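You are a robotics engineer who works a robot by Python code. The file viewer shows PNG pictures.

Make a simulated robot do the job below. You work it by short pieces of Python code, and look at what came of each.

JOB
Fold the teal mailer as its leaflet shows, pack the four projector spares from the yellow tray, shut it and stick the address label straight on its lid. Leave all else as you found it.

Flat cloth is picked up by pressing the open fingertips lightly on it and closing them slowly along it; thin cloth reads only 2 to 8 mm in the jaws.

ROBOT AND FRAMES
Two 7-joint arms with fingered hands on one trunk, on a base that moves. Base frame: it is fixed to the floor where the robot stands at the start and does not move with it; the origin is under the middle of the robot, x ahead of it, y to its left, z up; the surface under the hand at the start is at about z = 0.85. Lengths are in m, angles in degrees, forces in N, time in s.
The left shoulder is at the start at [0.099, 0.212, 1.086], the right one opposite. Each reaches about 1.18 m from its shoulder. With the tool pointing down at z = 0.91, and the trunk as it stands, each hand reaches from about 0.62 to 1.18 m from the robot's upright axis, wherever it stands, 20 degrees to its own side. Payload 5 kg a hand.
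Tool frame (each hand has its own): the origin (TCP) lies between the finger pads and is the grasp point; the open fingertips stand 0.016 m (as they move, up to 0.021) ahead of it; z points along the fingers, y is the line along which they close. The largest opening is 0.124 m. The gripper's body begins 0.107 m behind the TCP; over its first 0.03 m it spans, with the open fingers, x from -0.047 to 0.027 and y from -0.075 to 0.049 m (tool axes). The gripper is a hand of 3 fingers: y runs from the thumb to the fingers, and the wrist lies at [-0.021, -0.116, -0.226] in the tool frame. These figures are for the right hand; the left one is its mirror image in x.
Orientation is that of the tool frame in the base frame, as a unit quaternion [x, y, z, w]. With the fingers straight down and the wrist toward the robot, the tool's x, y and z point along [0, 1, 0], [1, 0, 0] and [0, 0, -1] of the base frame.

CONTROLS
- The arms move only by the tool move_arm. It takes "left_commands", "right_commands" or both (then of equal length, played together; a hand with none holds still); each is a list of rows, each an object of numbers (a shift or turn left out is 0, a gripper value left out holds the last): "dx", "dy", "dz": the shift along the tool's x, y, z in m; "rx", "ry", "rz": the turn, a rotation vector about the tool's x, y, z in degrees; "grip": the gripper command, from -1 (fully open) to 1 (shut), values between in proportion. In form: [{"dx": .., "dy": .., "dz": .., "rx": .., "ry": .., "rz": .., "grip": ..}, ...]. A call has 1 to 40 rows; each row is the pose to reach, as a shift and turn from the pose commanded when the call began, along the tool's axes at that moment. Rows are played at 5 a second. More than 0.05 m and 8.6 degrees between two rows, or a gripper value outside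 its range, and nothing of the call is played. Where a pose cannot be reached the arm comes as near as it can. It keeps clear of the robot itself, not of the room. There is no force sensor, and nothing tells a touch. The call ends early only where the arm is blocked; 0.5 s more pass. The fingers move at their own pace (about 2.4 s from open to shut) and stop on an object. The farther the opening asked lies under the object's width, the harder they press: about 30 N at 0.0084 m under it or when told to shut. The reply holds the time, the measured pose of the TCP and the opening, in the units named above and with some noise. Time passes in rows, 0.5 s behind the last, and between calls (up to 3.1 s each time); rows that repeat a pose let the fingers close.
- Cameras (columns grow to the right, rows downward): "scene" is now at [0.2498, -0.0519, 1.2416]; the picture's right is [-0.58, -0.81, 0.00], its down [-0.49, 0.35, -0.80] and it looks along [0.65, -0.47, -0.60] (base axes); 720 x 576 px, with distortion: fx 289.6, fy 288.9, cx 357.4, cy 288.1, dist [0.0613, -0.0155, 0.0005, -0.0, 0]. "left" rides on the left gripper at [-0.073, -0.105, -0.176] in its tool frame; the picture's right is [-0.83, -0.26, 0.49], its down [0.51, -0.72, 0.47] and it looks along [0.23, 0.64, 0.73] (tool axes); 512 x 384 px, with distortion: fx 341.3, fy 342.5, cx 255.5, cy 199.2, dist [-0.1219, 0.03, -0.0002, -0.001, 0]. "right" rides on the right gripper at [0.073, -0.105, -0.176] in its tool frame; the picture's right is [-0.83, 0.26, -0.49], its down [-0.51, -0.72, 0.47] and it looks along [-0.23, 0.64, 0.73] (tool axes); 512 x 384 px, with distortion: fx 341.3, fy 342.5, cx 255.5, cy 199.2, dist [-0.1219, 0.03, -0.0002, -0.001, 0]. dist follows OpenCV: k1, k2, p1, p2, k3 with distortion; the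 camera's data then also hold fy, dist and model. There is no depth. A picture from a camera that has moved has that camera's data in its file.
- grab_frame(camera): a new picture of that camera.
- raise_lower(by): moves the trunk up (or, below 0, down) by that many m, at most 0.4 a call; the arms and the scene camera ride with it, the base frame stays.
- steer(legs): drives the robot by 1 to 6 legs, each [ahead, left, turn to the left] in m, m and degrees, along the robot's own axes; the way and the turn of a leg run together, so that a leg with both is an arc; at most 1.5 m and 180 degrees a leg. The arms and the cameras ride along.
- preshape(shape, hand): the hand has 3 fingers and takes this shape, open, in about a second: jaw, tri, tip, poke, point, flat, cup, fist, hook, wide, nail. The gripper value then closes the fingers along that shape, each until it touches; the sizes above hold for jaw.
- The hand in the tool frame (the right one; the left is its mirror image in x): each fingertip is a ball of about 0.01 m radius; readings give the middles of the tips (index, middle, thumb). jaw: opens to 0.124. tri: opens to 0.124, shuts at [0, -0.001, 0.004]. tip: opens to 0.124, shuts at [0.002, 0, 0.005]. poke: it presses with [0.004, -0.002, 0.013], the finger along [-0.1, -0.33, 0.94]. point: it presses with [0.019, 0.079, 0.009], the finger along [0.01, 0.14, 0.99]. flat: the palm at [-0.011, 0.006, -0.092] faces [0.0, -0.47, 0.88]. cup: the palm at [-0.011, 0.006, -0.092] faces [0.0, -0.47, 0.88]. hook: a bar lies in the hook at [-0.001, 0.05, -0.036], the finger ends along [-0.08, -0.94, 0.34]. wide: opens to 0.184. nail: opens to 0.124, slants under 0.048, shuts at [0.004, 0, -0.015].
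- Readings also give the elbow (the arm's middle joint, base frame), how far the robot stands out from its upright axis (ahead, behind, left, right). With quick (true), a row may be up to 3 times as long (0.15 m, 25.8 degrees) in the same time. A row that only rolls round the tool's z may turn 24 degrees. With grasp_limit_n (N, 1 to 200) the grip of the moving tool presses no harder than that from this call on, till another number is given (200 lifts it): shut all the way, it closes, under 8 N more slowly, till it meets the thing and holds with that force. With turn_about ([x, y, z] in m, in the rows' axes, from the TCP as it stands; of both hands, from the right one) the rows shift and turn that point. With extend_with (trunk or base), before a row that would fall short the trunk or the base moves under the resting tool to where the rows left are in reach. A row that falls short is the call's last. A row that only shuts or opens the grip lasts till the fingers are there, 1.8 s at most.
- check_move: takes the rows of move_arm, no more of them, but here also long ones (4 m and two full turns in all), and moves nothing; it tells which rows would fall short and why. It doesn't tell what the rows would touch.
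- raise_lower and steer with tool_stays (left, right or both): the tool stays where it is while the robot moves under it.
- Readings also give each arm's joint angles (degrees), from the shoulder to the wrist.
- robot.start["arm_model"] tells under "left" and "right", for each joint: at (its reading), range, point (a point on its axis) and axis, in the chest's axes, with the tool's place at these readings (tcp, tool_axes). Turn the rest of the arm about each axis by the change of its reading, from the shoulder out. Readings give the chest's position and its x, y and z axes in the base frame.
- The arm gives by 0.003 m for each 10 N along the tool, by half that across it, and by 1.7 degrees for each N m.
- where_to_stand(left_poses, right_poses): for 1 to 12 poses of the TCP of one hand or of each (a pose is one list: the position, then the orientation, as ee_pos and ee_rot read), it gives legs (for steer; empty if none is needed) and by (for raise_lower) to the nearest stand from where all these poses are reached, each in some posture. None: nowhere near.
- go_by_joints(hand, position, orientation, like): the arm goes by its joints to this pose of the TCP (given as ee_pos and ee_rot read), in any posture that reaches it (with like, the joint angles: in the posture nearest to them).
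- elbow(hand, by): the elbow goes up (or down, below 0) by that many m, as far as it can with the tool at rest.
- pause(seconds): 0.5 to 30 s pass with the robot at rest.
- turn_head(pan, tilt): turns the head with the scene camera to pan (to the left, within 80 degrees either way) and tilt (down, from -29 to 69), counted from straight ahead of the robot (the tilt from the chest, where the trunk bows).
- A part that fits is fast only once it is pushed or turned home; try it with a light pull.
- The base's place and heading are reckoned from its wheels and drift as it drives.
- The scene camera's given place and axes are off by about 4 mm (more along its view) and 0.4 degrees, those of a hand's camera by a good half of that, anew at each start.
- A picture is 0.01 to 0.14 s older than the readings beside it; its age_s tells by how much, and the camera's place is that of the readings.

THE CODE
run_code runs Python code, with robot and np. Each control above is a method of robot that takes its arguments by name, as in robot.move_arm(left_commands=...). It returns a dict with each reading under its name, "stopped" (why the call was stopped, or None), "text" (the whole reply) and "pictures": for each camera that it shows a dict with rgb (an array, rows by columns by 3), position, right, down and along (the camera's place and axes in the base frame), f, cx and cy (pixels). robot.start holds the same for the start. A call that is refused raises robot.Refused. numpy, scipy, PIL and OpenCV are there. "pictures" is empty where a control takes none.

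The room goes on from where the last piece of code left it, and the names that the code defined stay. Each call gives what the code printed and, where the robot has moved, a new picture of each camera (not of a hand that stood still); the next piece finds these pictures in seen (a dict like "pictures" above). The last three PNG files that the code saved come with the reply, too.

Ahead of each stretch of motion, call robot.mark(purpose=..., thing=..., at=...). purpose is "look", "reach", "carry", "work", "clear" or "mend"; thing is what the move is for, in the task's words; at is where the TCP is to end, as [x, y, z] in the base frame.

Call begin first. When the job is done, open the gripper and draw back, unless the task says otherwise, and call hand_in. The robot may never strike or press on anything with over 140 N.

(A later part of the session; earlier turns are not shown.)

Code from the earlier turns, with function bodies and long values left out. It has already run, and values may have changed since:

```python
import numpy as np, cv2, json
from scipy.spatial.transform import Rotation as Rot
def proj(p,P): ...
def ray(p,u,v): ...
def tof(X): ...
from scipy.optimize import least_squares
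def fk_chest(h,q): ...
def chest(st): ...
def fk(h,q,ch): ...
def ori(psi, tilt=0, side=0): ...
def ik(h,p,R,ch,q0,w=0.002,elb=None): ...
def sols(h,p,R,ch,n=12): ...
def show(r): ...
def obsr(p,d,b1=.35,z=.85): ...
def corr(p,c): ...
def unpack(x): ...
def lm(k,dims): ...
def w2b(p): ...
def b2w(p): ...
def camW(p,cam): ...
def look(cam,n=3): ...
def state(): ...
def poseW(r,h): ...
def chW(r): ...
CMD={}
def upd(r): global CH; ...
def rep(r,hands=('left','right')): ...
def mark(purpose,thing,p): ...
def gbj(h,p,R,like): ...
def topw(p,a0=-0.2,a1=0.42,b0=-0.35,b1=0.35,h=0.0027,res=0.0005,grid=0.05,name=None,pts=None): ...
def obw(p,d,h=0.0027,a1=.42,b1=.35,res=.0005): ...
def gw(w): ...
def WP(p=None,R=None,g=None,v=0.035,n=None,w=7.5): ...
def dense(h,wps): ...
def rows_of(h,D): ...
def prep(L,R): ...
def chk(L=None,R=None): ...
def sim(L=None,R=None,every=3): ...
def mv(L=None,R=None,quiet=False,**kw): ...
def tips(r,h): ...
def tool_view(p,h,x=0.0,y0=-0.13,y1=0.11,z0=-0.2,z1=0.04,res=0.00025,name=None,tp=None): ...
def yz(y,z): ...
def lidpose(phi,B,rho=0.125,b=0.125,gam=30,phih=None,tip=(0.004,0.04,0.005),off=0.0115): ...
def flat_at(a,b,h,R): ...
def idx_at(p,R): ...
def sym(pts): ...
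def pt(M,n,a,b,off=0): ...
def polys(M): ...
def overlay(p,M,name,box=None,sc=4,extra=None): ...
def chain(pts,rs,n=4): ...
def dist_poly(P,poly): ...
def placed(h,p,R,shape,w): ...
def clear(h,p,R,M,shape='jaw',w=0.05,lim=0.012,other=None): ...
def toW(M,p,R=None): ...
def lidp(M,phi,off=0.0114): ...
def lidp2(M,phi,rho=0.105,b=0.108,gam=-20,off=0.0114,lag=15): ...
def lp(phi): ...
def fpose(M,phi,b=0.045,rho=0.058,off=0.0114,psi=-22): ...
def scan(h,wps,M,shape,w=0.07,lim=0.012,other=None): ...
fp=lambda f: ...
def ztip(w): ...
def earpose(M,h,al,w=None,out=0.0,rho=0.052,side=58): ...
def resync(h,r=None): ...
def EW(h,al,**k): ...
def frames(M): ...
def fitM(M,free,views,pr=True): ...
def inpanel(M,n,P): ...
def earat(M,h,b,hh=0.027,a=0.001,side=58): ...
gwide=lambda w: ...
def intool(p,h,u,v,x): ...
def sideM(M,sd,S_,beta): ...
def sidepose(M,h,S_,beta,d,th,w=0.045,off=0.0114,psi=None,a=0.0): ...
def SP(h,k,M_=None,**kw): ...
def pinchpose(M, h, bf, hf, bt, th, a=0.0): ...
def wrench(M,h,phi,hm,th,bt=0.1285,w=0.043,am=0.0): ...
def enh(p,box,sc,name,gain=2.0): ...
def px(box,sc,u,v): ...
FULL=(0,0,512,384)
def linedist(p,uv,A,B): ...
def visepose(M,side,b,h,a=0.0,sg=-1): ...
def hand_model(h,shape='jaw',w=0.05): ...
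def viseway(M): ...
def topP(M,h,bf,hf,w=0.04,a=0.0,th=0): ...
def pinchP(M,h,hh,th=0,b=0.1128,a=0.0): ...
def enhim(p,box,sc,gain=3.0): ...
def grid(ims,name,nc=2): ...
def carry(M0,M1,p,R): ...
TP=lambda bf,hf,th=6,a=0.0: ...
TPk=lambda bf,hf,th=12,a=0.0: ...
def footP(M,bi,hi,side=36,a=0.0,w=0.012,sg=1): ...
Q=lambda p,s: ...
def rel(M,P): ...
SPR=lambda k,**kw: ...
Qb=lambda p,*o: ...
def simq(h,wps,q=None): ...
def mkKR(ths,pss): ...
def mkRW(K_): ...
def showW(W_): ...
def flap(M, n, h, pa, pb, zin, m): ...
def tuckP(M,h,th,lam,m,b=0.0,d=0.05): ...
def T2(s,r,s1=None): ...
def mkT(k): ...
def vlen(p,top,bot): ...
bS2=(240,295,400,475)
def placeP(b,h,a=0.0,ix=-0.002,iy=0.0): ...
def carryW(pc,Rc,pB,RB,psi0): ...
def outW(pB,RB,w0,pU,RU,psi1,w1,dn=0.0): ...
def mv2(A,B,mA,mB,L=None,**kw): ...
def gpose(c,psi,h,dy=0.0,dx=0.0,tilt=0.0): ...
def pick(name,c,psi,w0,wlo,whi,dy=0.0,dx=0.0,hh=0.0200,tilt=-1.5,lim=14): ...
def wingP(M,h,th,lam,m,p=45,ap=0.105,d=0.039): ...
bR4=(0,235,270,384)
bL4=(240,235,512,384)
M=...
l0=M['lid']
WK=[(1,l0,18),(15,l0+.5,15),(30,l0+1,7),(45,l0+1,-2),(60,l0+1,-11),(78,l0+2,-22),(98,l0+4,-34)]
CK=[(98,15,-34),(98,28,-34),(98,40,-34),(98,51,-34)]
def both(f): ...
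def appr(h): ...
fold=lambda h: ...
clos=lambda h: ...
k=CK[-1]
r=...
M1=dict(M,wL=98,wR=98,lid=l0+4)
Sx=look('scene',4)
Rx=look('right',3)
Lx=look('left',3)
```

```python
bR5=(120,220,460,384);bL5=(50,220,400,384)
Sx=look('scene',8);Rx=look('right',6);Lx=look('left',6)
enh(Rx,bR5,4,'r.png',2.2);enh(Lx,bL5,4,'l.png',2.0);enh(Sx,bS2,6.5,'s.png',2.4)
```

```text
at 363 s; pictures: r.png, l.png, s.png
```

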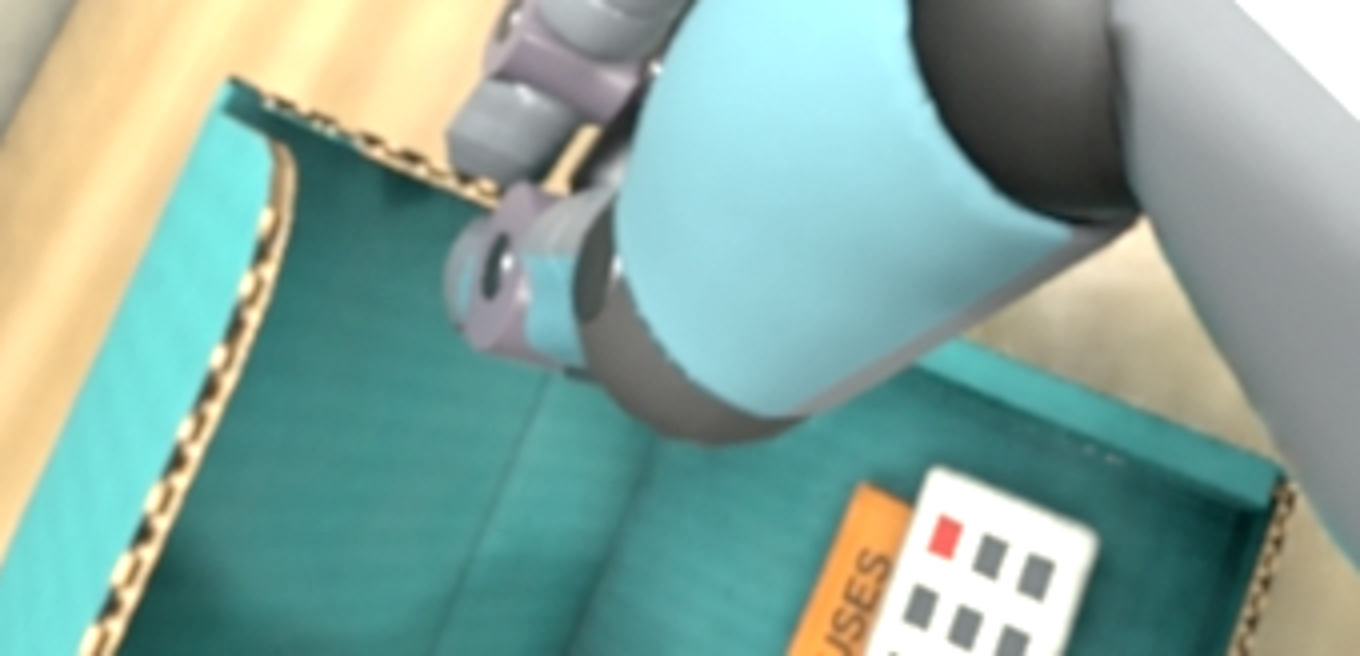

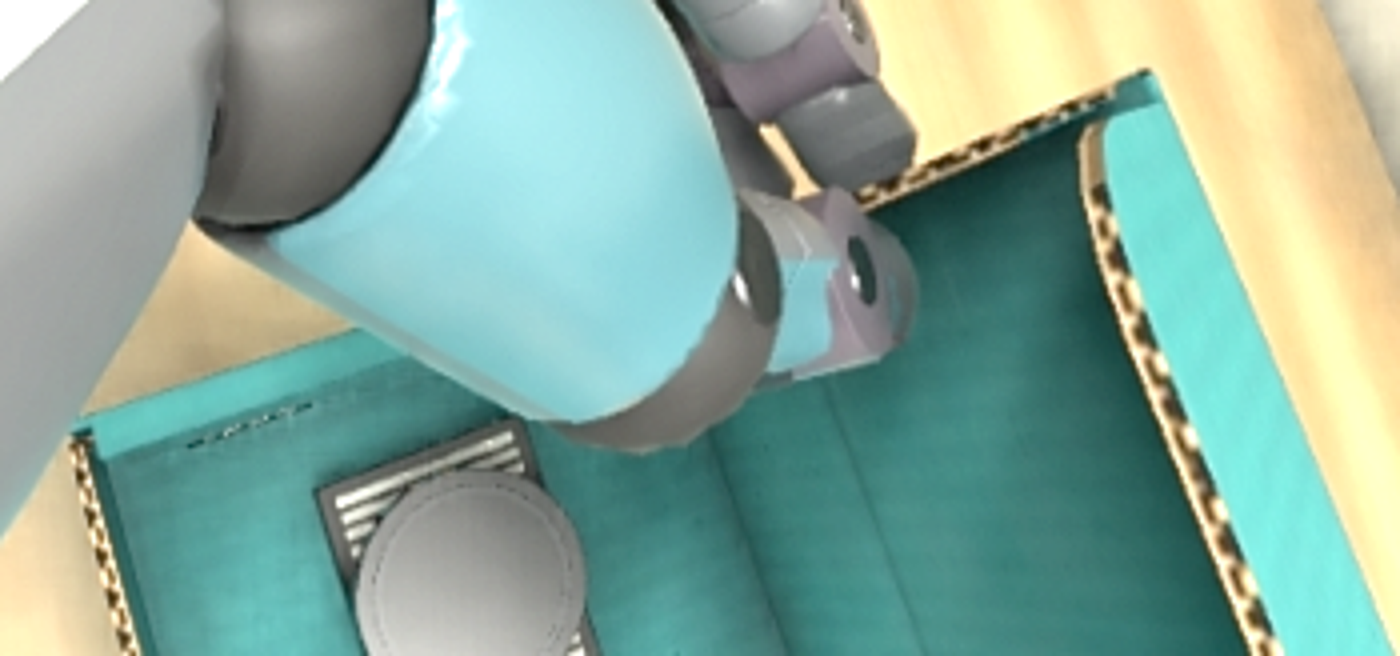

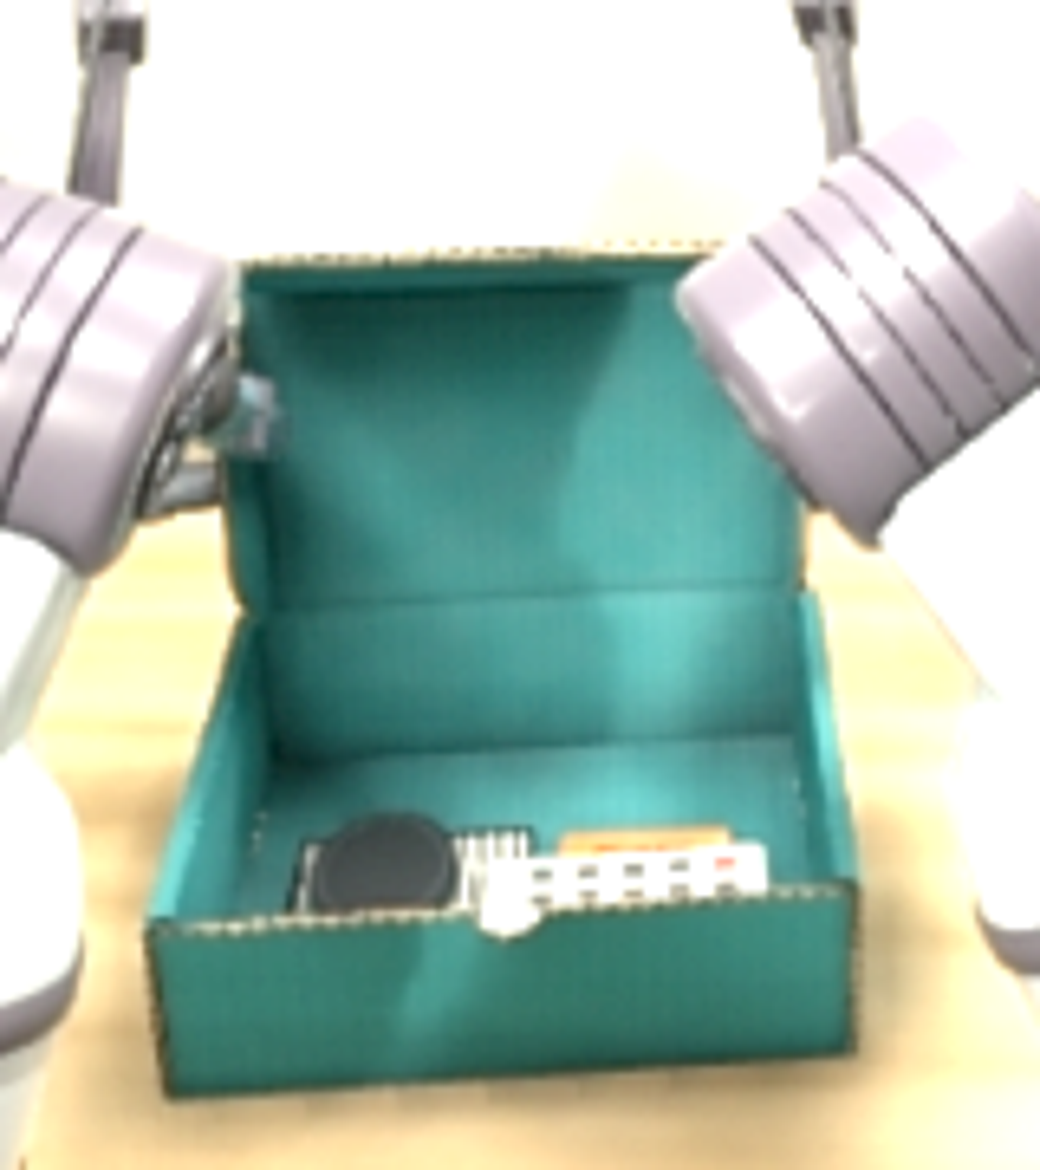

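```python
def fitL(M,free,views,pr=True,cs=0.002):
    # obs: (panel,a,b,u,v) point or (panel,(a0,b0),(a1,b1),u,v[,off]) point on an edge; each camera may shift a little
    lin=('a','b','h');nf=len(free)
    def rs(x):
        m=dict(M,**dict(zip(free,x[:nf])));T=frames(m);out=[]
        for j,(p,box,sc,obs) in enumerate(views):
            d=x[nf+3*j:nf+3*j+3]
            for o in obs:
                R,t=T[o[0]];uv=np.array(o[3:5])/sc+box[:2]-.5;off=o[5] if len(o)>5 else 0
                if np.isscalar(o[1]): out+=list(proj(p,(R@[o[1],o[2],off]+t+d)[None])[0]-uv)
                else:
                    P0=R@[*o[1],off]+t+d-p['position'];P1=R@[*o[2],off]+t+d-p['position'];n=np.cross(P0,P1);n/=np.linalg.norm(n)
                    out.append(n@ray(p,*uv)/np.linalg.norm(ray(p,*uv))*p['f'])
        n=len(out)
        out+=[(xi-M.get(k,0))*(0.01 if k not in lin else 10) for k,xi in zip(free,x)]
        out+=list(x[nf:]/cs*0.5);rs.n=n
        return np.array(out)
    x0=[M.get(k,0) for k in free]+[0]*(3*len(views))
    f=least_squares(rs,x0,x_scale=[0.001 if k in lin else 1 for k in free]+[0.001]*(3*len(views)),loss='soft_l1')
    m=dict(M,**{k:round(float(v),4 if k in lin else 1) for k,v in zip(free,f.x)})
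    if pr: print({k:m[k] for k in free},'cam mm',(f.x[nf:]*1000).round(1),'res',np.round(f.fun[:rs.n],1))
    return m
E_=lambda sg:dict(wtop=((0.286,sg*0.1056),(0.2639,sg*0.169)),tin=((-0.07,sg*0.1985),(0.07,sg*0.1985)),tout=((-0.07,sg*0.1885),(0.07,sg*0.1885)))
hinge=((0.1485,0.1),(0.1485,-0.1));kbot=((0.0727,0.1),(0.0727,-0.1));ftop=((-0.1465,0.1),(-0.1465,-0.1));ttip=((0.36,0.08),(0.36,-0.08));tcre=((0.292,0.1),(0.292,-0.1))
eR,eL=E_(-1),E_(1)
M3=fitL(dict(M,wL=90,wR=90),['a','b','yaw','K','lid','wL','wR','tuck','F'],[
 (Sx,bS2,6.5,[('SL',-0.076,0.1165,168,1099),('SR',-0.076,-0.1165,856,1052),('SL',-0.076,0.19,149,922),('SR',-0.076,-0.19,857,882),('F',*ftop,350,922),('F',*ftop,700,898),('lid',*hinge,350,606),('lid',*hinge,700,587),('tuck',*ttip,480,253),('base',*kbot,500,748,0.00135)]),
 (Rx,bR5,4,[('lid',0.292,-0.1056,232,82),('wR',0.286,-0.1056,265,102),('wR',*eR['wtop'],490,190),('wR',*eR['wtop'],380,148),('TR',*eR['tout'],980,347,-0.00135),('TR',*eR['tout'],1270,463,-0.00135),('TR',*eR['tin'],930,372,-0.00135),('TR',*eR['tin'],1250,507,-0.00135),('F',*ftop,1245,640),('F',-0.1465,-0.113,1288,483),('lid',*hinge,545,390,0.00135),('lid',*hinge,440,640,0.00135),('base',*kbot,575,640,0.00135),('tuck',*ttip,105,635),('tuck',*ttip,225,365)]),
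 (Lx,bL5,4,[('lid',0.292,0.1056,1147,73),('wL',0.286,0.1056,1112,95),('wL',*eL['wtop'],870,198),('wL',*eL['wtop'],990,147),('TL',*eL['tout'],90,414,-0.00135),('TL',*eL['tout'],350,332,-0.00135),('TL',*eL['tin'],110,457,-0.00135),('TL',*eL['tin'],400,360,-0.00135),('F',*ftop,122,640),('F',-0.1465,0.113,75,438),('lid',*hinge,830,400,0.00135),('lid',*hinge,920,640,0.00135),('base',*kbot,782,640,0.00135),('tuck',*ttip,1255,640),('tuck',*ttip,1150,365)])])
for h in ('left','right'):
    T=frames(M3)['wL' if h=='left' else 'wR'];print(h,((tips(r,h)-T[1])@T[0]-[0.1485,0,0]).round(4))
```

```text
{'a': 0.0296, 'b': 0.0263, 'yaw': 3.0, 'K': 86.9, 'lid': 3.5, 'wL': 93.7, 'wR': 88.7, 'tuck': 49.9, 'F': 88.5} cam mm [-0.4  0.1 -3.1  0.5  0.3  0.2 -0.1 -0.4 -1.3] res [ 0.1 -0.3 -0.1  0.3 -0.2  0.8  0.3  0.7  0.6  0.2  0.8  0.3  0.2  0.1  1.4  0.5 -1.1 -1.8 -0.3  0.6 -0.4 -0.8  1.   0.2  0.6  0.3  3.2  0.1  0.5
  0.4  0.1 -0.4 -1.9  0.4  1.1 -2.5  0.3 -0.6  0.2  0.9 -1.  -0.5  0.9 -0.1  2.1 -0.4 -0.6  0.2  0.7 -0.3]
left [[ 0.1112  0.1401 -0.0088]
 [ 0.0911  0.1539 -0.0089]
 [ 0.112   0.1521  0.0107]]
right [[ 0.1082 -0.1354 -0.0091]
 [ 0.0909 -0.1483 -0.0099]
 [ 0.1109 -0.1472  0.0102]]
at 363 s; pictures: none, as the robot has not moved
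```

```python
M=M3
def hingeT(M):
    R,t=frames(M)['K'];return R@[0.1485,0,0]+t,toW(M,[0,0,0],np.eye(3))[1]@[0,-1,0]
def swing(M,p,R,dl,rot=1.0):
    c,ax=hingeT(M);Q=Rot.from_rotvec(ax*np.radians(dl)).as_matrix();Q2=Rot.from_rotvec(ax*np.radians(dl*rot)).as_matrix()
    return c+Q@(p-c),Q2@R
bdir=toW(M,[0,0,0],np.eye(3))[1]@[0,1,0]
W0={'left':(CMD['left'][0]-bdir*0.003,CMD['left'][1]),'right':(CMD['right'][0]+bdir*0.0052,CMD['right'][1])}
print(rel(M,swing(M,*W0['right'],30)[0]),rel(M,W0['right'][0]))
st=lambda h,ds:[WP(*swing(M,*W0[h],d),v=0.012) for d in ds]
mark('work',"mailer's lid",swing(M,*W0['right'],30)[0])
r=mv(st('left',[2,10,20,30]),st('right',[2,10,20,30]))
print(r['left_fingertips'],r['right_fingertips'])
M1=dict(M,wL=96,wR=96,lid=M['lid']+30)
Sx=look('scene',4);Rx=look('right',3);Lx=look('left',3)
overlay(Sx,M1,'s.png');overlay(Rx,M1,'r.png',FULL,2.2);overlay(Lx,M1,'l.png',FULL,2.2)
```

```text
[-0.0103 -0.0994  0.1496] [ 0.0384 -0.0994  0.1839]
t 364.6 stopped None
  left [0.0079 0.1289 0.1502] err mm [-1.7  6.2  3.2] deg [ 0.9 -0.2  1.1] w 0.0012 q [37, 17, -17, 126, -24, -66, 131] elb [-0.57  0.28 -0.06]
  right [ 0.0245 -0.0787  0.1516] err mm [ 0.  -5.2  2. ] deg [-0.9 -0.  -1.5] w 0.0024 q [54, 20, -44, 119, -27, -76, 145] elb [-0.45 -0.42 -0.01]
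[[-0.0092, 0.009, 0.0052], [0.0143, 0.0113, 0.006], [-0.0011, -0.0142, 0.004]] [[0.0085, 0.0088, 0.0051], [-0.0148, 0.0122, 0.0059], [-0.0003, -0.0133, 0.003]]
s.png box (237, 334, 396, 487) sc 7.19
r.png box (0, 0, 512, 384) sc 2.2
l.png box (0, 0, 512, 384) sc 2.2
at 365 s; pictures: scene, right, left, s.png, r.png, l.png
```

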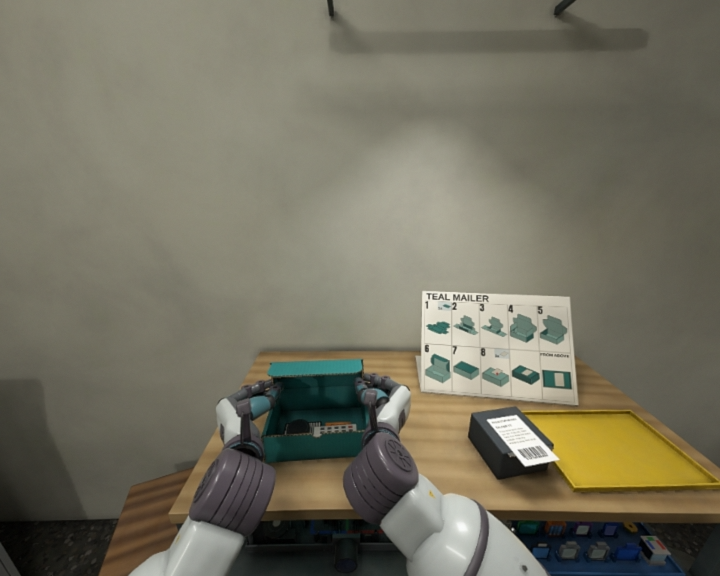

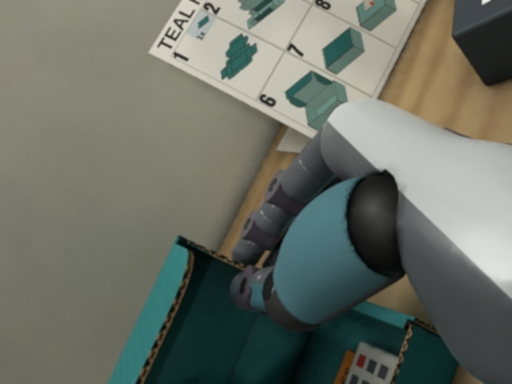

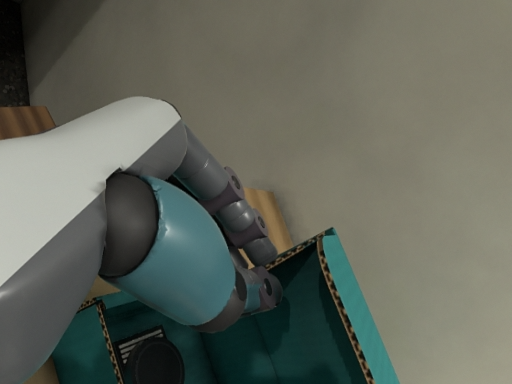

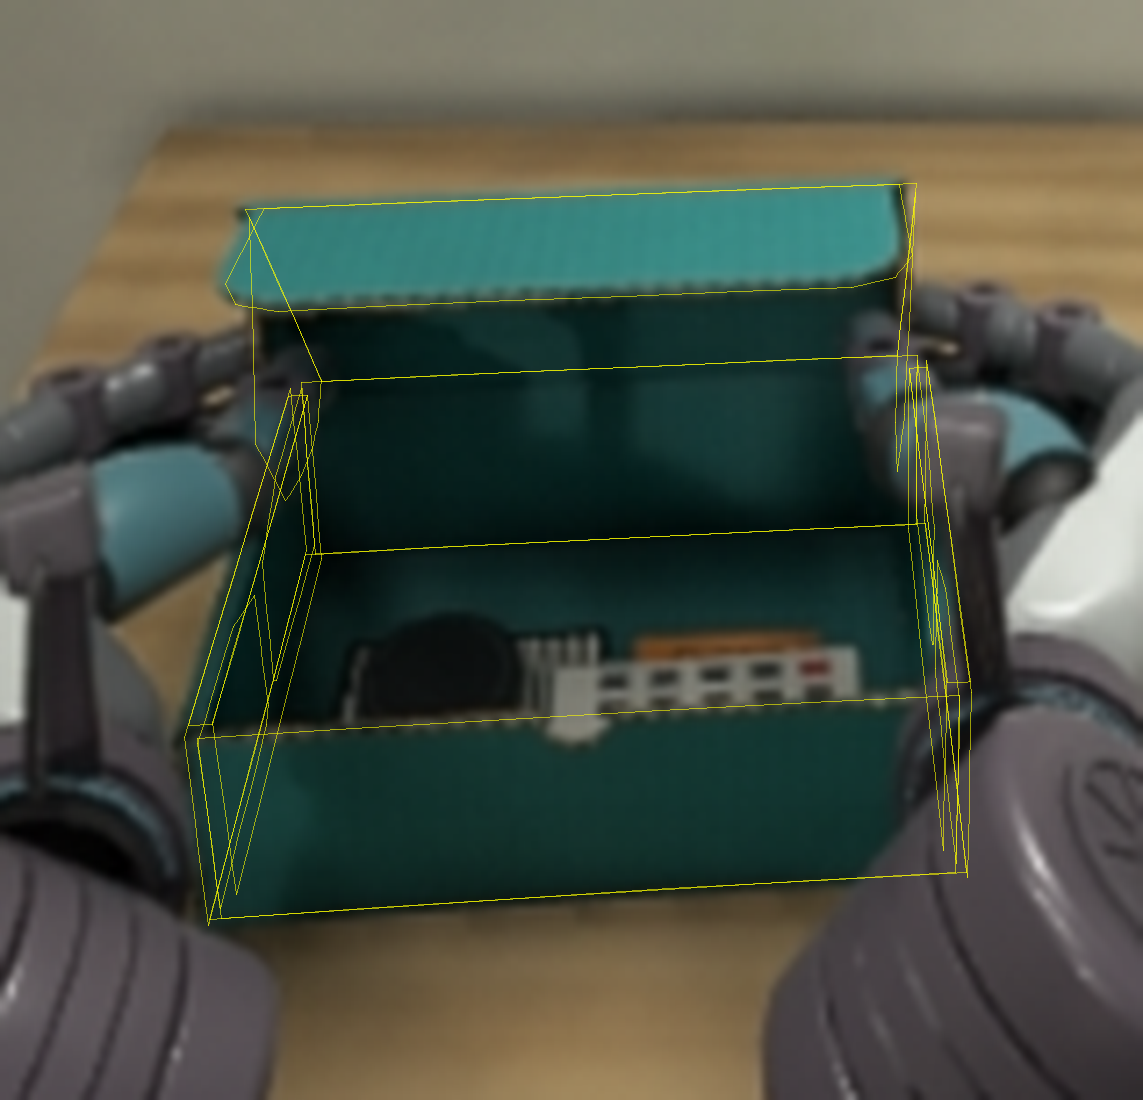

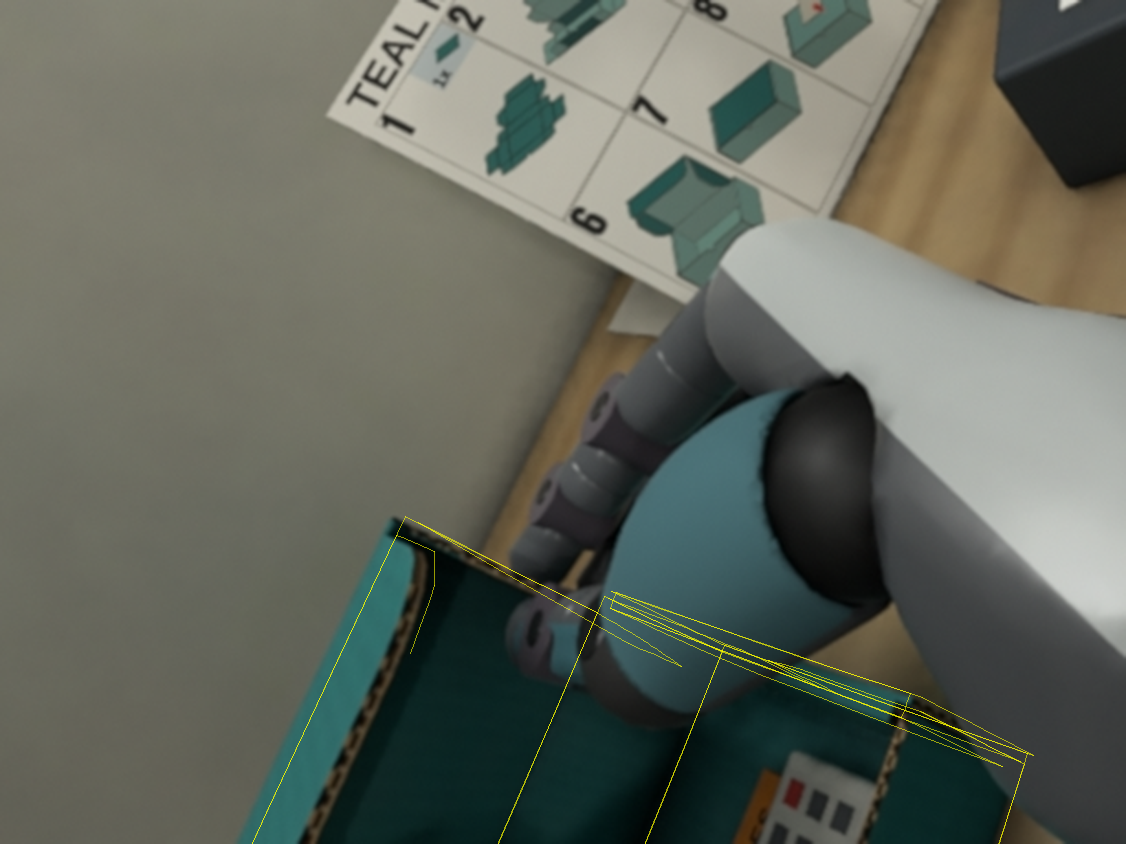

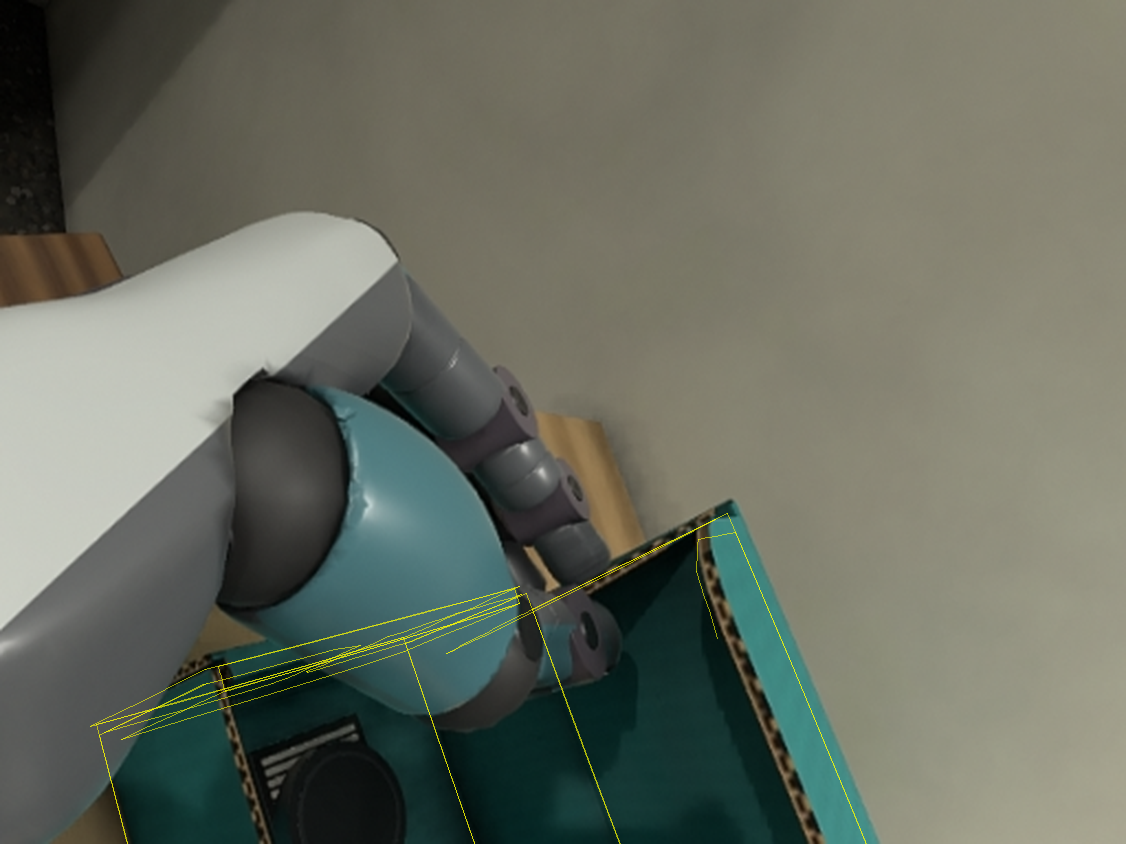

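```python
Sx=look('scene',8);Rx=look('right',6);Lx=look('left',6)
enh(Rx,bR5,4,'r.png',2.6);enh(Lx,bL5,4,'l.png',2.4);bS4=(240,345,400,470);enh(Sx,bS4,8,'s.png',2.6)
```

```text
at 365 s; pictures: r.png, l.png, s.png
```

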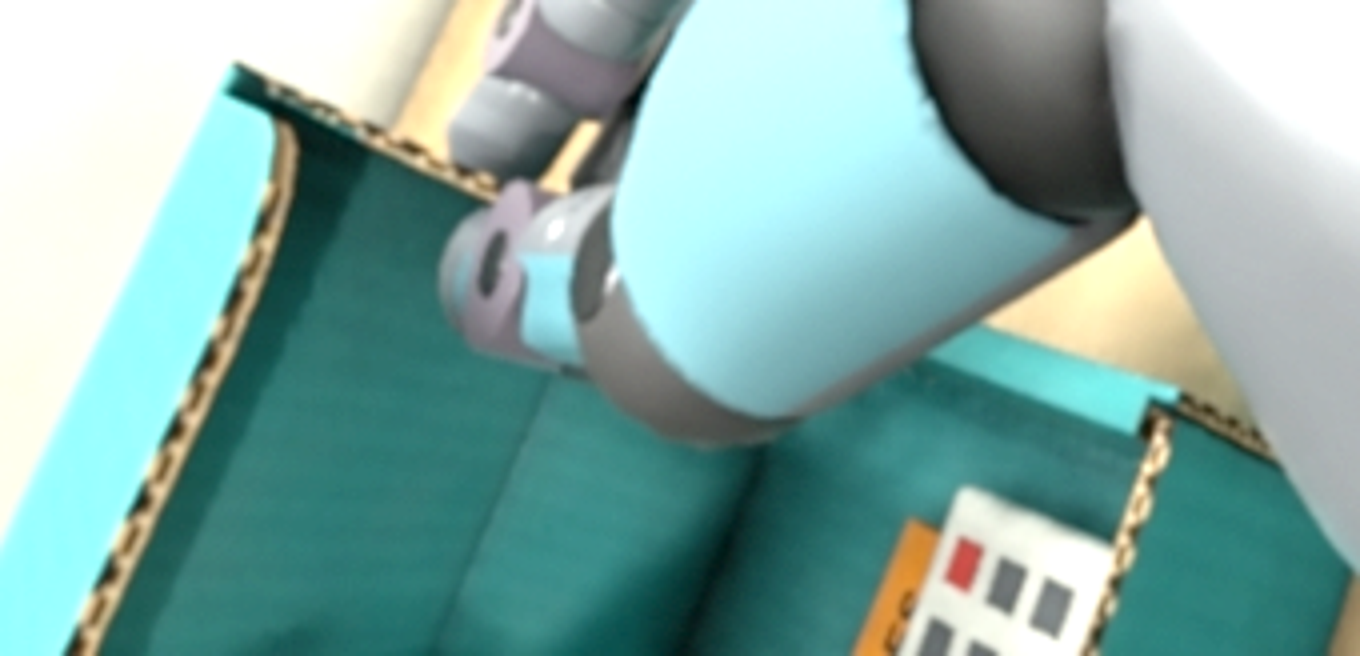

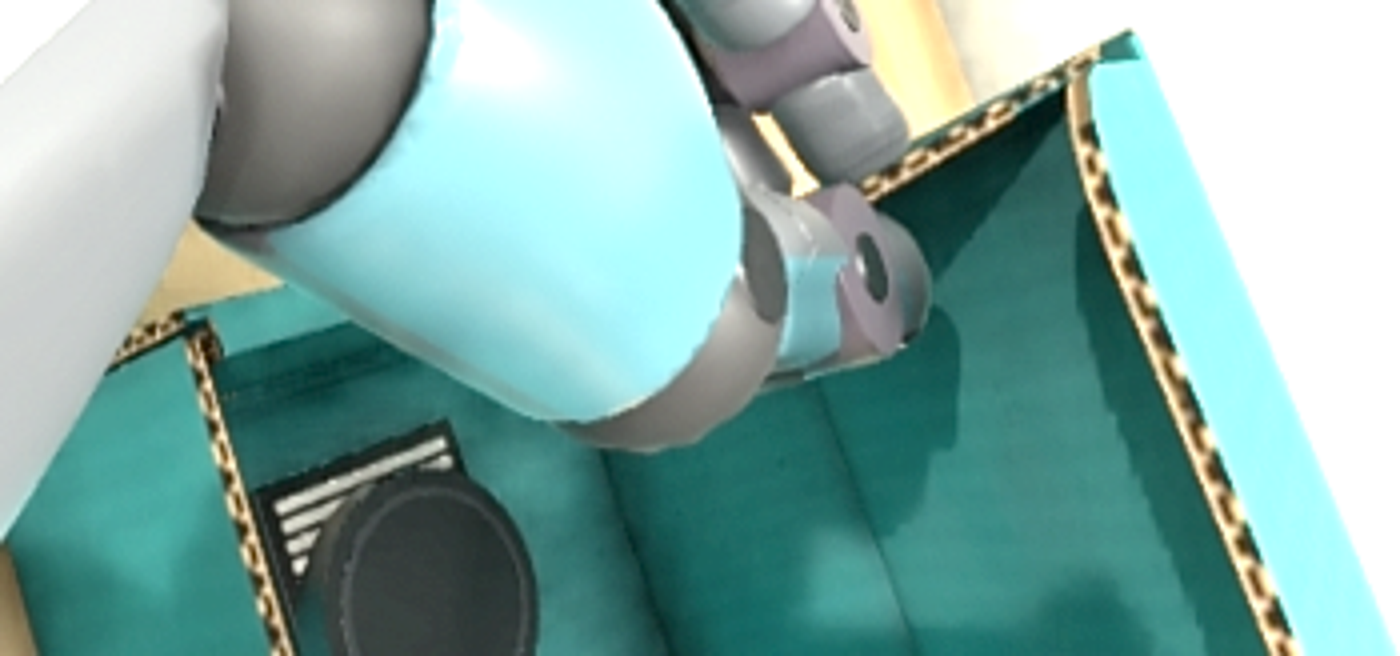

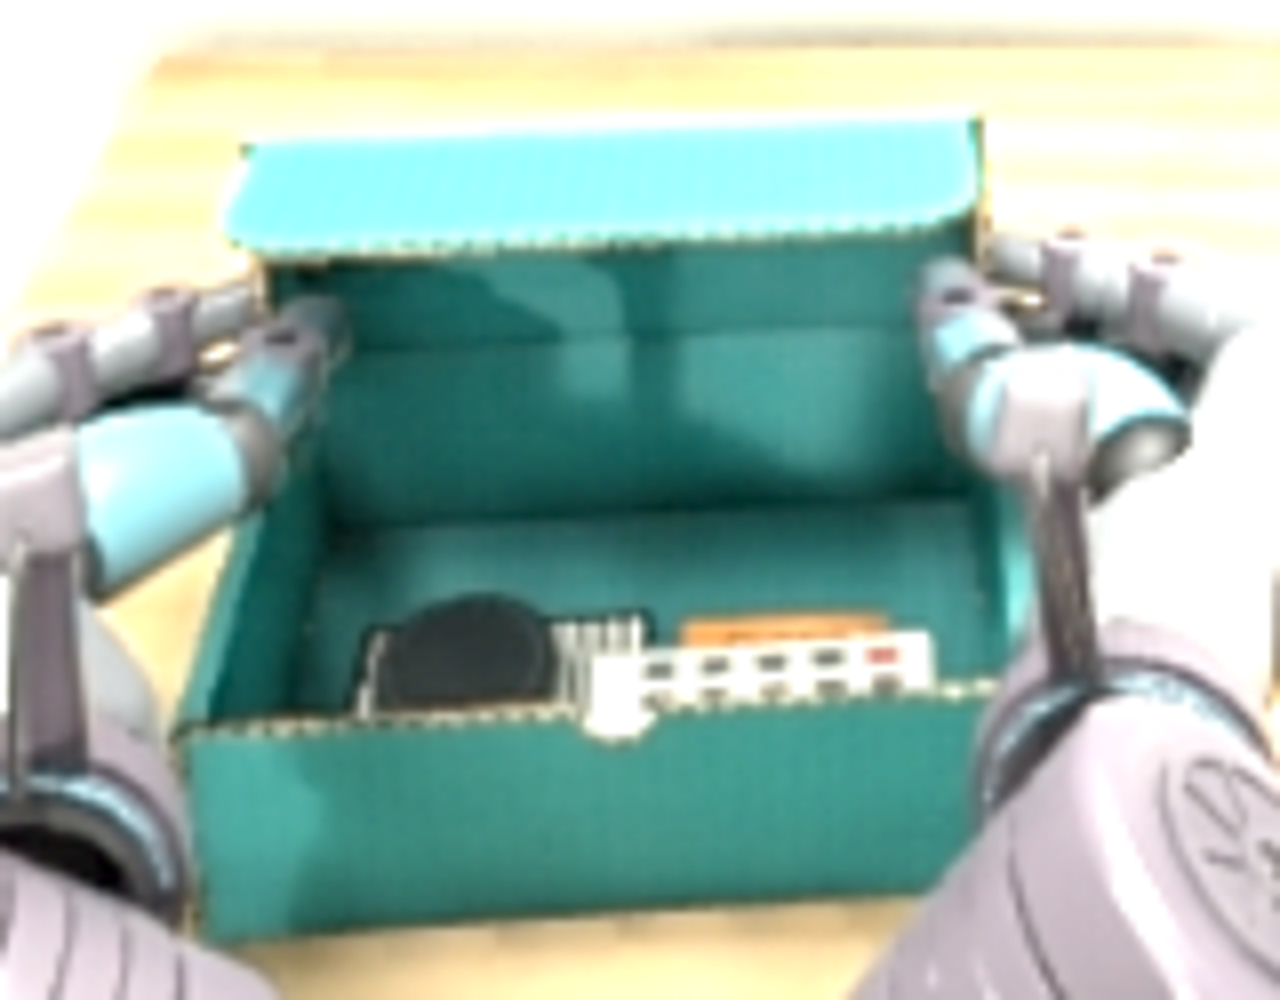

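```python
M4=fitL(dict(M,lid=M['lid']+30),['a','b','yaw','K','lid','wL','wR','tuck','F'],[
 (Sx,bS4,8,[('SL',-0.076,0.1165,202,948),('SL',-0.076,0.19,178,735),('F',*ftop,450,724),('F',*ftop,900,695),('F',-0.1465,0,617,713),('base',(-0.0753,0.1),(-0.0753,-0.1),850,903,-0.00135),('lid',*hinge,450,345),('lid',*hinge,850,329),('tuck',*ttip,600,244),('base',*kbot,650,510,0.00135),('lid',0.292,0.1056,243,150),('lid',0.292,-0.1056,981,120)]),
 (Rx,bR5,4,[('lid',0.292,-0.1056,237,67),('wR',0.286,-0.1056,270,90),('wR',*eR['wtop'],490,187),('wR',*eR['wtop'],400,147),('TR',*eR['tout'],985,328,-0.00135),('TR',*eR['tout'],1170,390,-0.00135),('TR',*eR['tin'],935,358,-0.00135),('TR',*eR['tin'],1130,433,-0.00135),('F',*ftop,1097,640),('F',-0.1465,-0.113,1162,415),('lid',*hinge,545,395,0.00135),('lid',*hinge,443,640,0.00135),('base',*kbot,690,640,0.00135),('tuck',*ttip,88,635),('tuck',*ttip,215,360)]),
 (Lx,bL5,4,[('lid',0.292,0.1056,1130,34),('wL',0.286,0.1056,1095,57),('wL',*eL['wtop'],870,190),('wL',*eL['wtop'],990,123),('TL',*eL['tout'],195,312,-0.00135),('TL',*eL['tout'],280,286,-0.00135),('TL',*eL['tin'],230,355,-0.00135),('TL',*eL['tin'],340,322,-0.00135),('F',*ftop,272,640),('F',-0.1465,0.113,195,335),('lid',*hinge,828,400,0.00135),('lid',*hinge,910,640,0.00135),('base',*kbot,660,640,0.00135),('tuck',*ttip,1275,640),('tuck',*ttip,1160,365)])])
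for h in ('left','right'):
    T=frames(M4)['wL' if h=='left' else 'wR'];print(h,((tips(r,h)-T[1])@T[0]-[0.1485,0,0]).round(4),rel(M4,tips(r,h)))
```

```text
{'a': 0.0327, 'b': 0.029, 'yaw': 2.9, 'K': 89.3, 'lid': 29.8, 'wL': 101.1, 'wR': 91.5, 'tuck': 50.4, 'F': 89.2} cam mm [-1.   0.1 -4.1  1.  -0.3 -1.4  0.1  0.2 -1.6] res [-0.1 -0.3 -0.4  0.3  0.4 -0.1  0.  -0.3 -0.2  0.3  0.4 -0.1 -0.6 -0.  -0.1  0.7  0.1  1.4  0.4 -1.1 -2.5 -0.3  0.4 -1.4 -1.   1.5  1.8  1.9  0.7
  1.2 -0.2  0.6 -0.2 -0.1 -0.  -1.8  0.5  1.2 -2.4  0.4 -1.2  1.9  0.6 -1.5 -2.   1.4 -0.7  1.2 -1.4  0.3  0.6 -0.3  0.4]
left [[ 0.1116  0.139  -0.0088]
 [ 0.0929  0.1533 -0.0108]
 [ 0.1147  0.1551  0.0095]] [[-0.0095  0.1078  0.1566]
 [-0.013   0.1071  0.1333]
 [-0.0217  0.0867  0.1533]]
right [[ 0.1094 -0.1341 -0.0083]
 [ 0.0905 -0.1482 -0.0096]
 [ 0.1121 -0.1486  0.0105]] [[-0.0034 -0.1132  0.1575]
 [-0.0066 -0.1141  0.1342]
 [-0.017  -0.094   0.153 ]]
at 365 s; pictures: none, as the robot has not moved
```

```python
M=M4
W0={h:(CMD[h][0]+bdir*0.003,CMD[h][1]) for h in ('left','right')}
st=lambda h,ds:[WP(*swing(M,*W0[h],d,0.75),v=0.01) for d in ds]
chk(st('left',[2,9,16,23.5]),st('right',[2,9,16,23.5]))
mark('work',"mailer's lid",swing(M,*W0['right'],23.5)[0])
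r=mv(st('left',[2,9,16,23.5]),st('right',[2,9,16,23.5]))
print(r['left_fingertips'],r['right_fingertips'])
Sx=look('scene',8);Rx=look('right',6);Lx=look('left',6)
enh(Rx,bR5,4,'r.png',2.6);enh(Lx,bL5,4,'l.png',2.4);enh(Sx,bS4,8,'s.png',2.2)
```

```text
7 rows: every row is in reach
left fingertips at the last pose, as now bent (base frame): [[0.77, -0.06, 0.963], [0.774, -0.061, 0.939], [0.754, -0.076, 0.957]]
right fingertips at the last pose, as now bent (base frame): [[0.716, -0.261, 0.966], [0.72, -0.263, 0.944], [0.71, -0.24, 0.959]]
t 366.4 stopped None
  left [-0.0128  0.13    0.1068] err mm [-1.6  5.3  2.9] deg [ 0.1 -0.4  1.5] w 0.002 q [25, 11, -13, 119, -51, -38, 152] elb [-0.66  0.23 -0.08]
  right [ 0.0018 -0.0765  0.1107] err mm [-0.4 -4.8  2.4] deg [-0.3 -0.5 -1.1] w 0.0036 q [40, 17, -40, 113, -57, -53, 162] elb [-0.55 -0.39 -0.06]
[[-0.0092, 0.009, 0.0052], [0.0164, 0.0107, 0.0061], [-0.0013, -0.0145, 0.0039]] [[0.0084, 0.0083, 0.0037], [-0.0161, 0.0126, 0.0062], [-0.0003, -0.0125, 0.0022]]
at 366 s; pictures: scene, right, left, r.png, l.png, s.png
```

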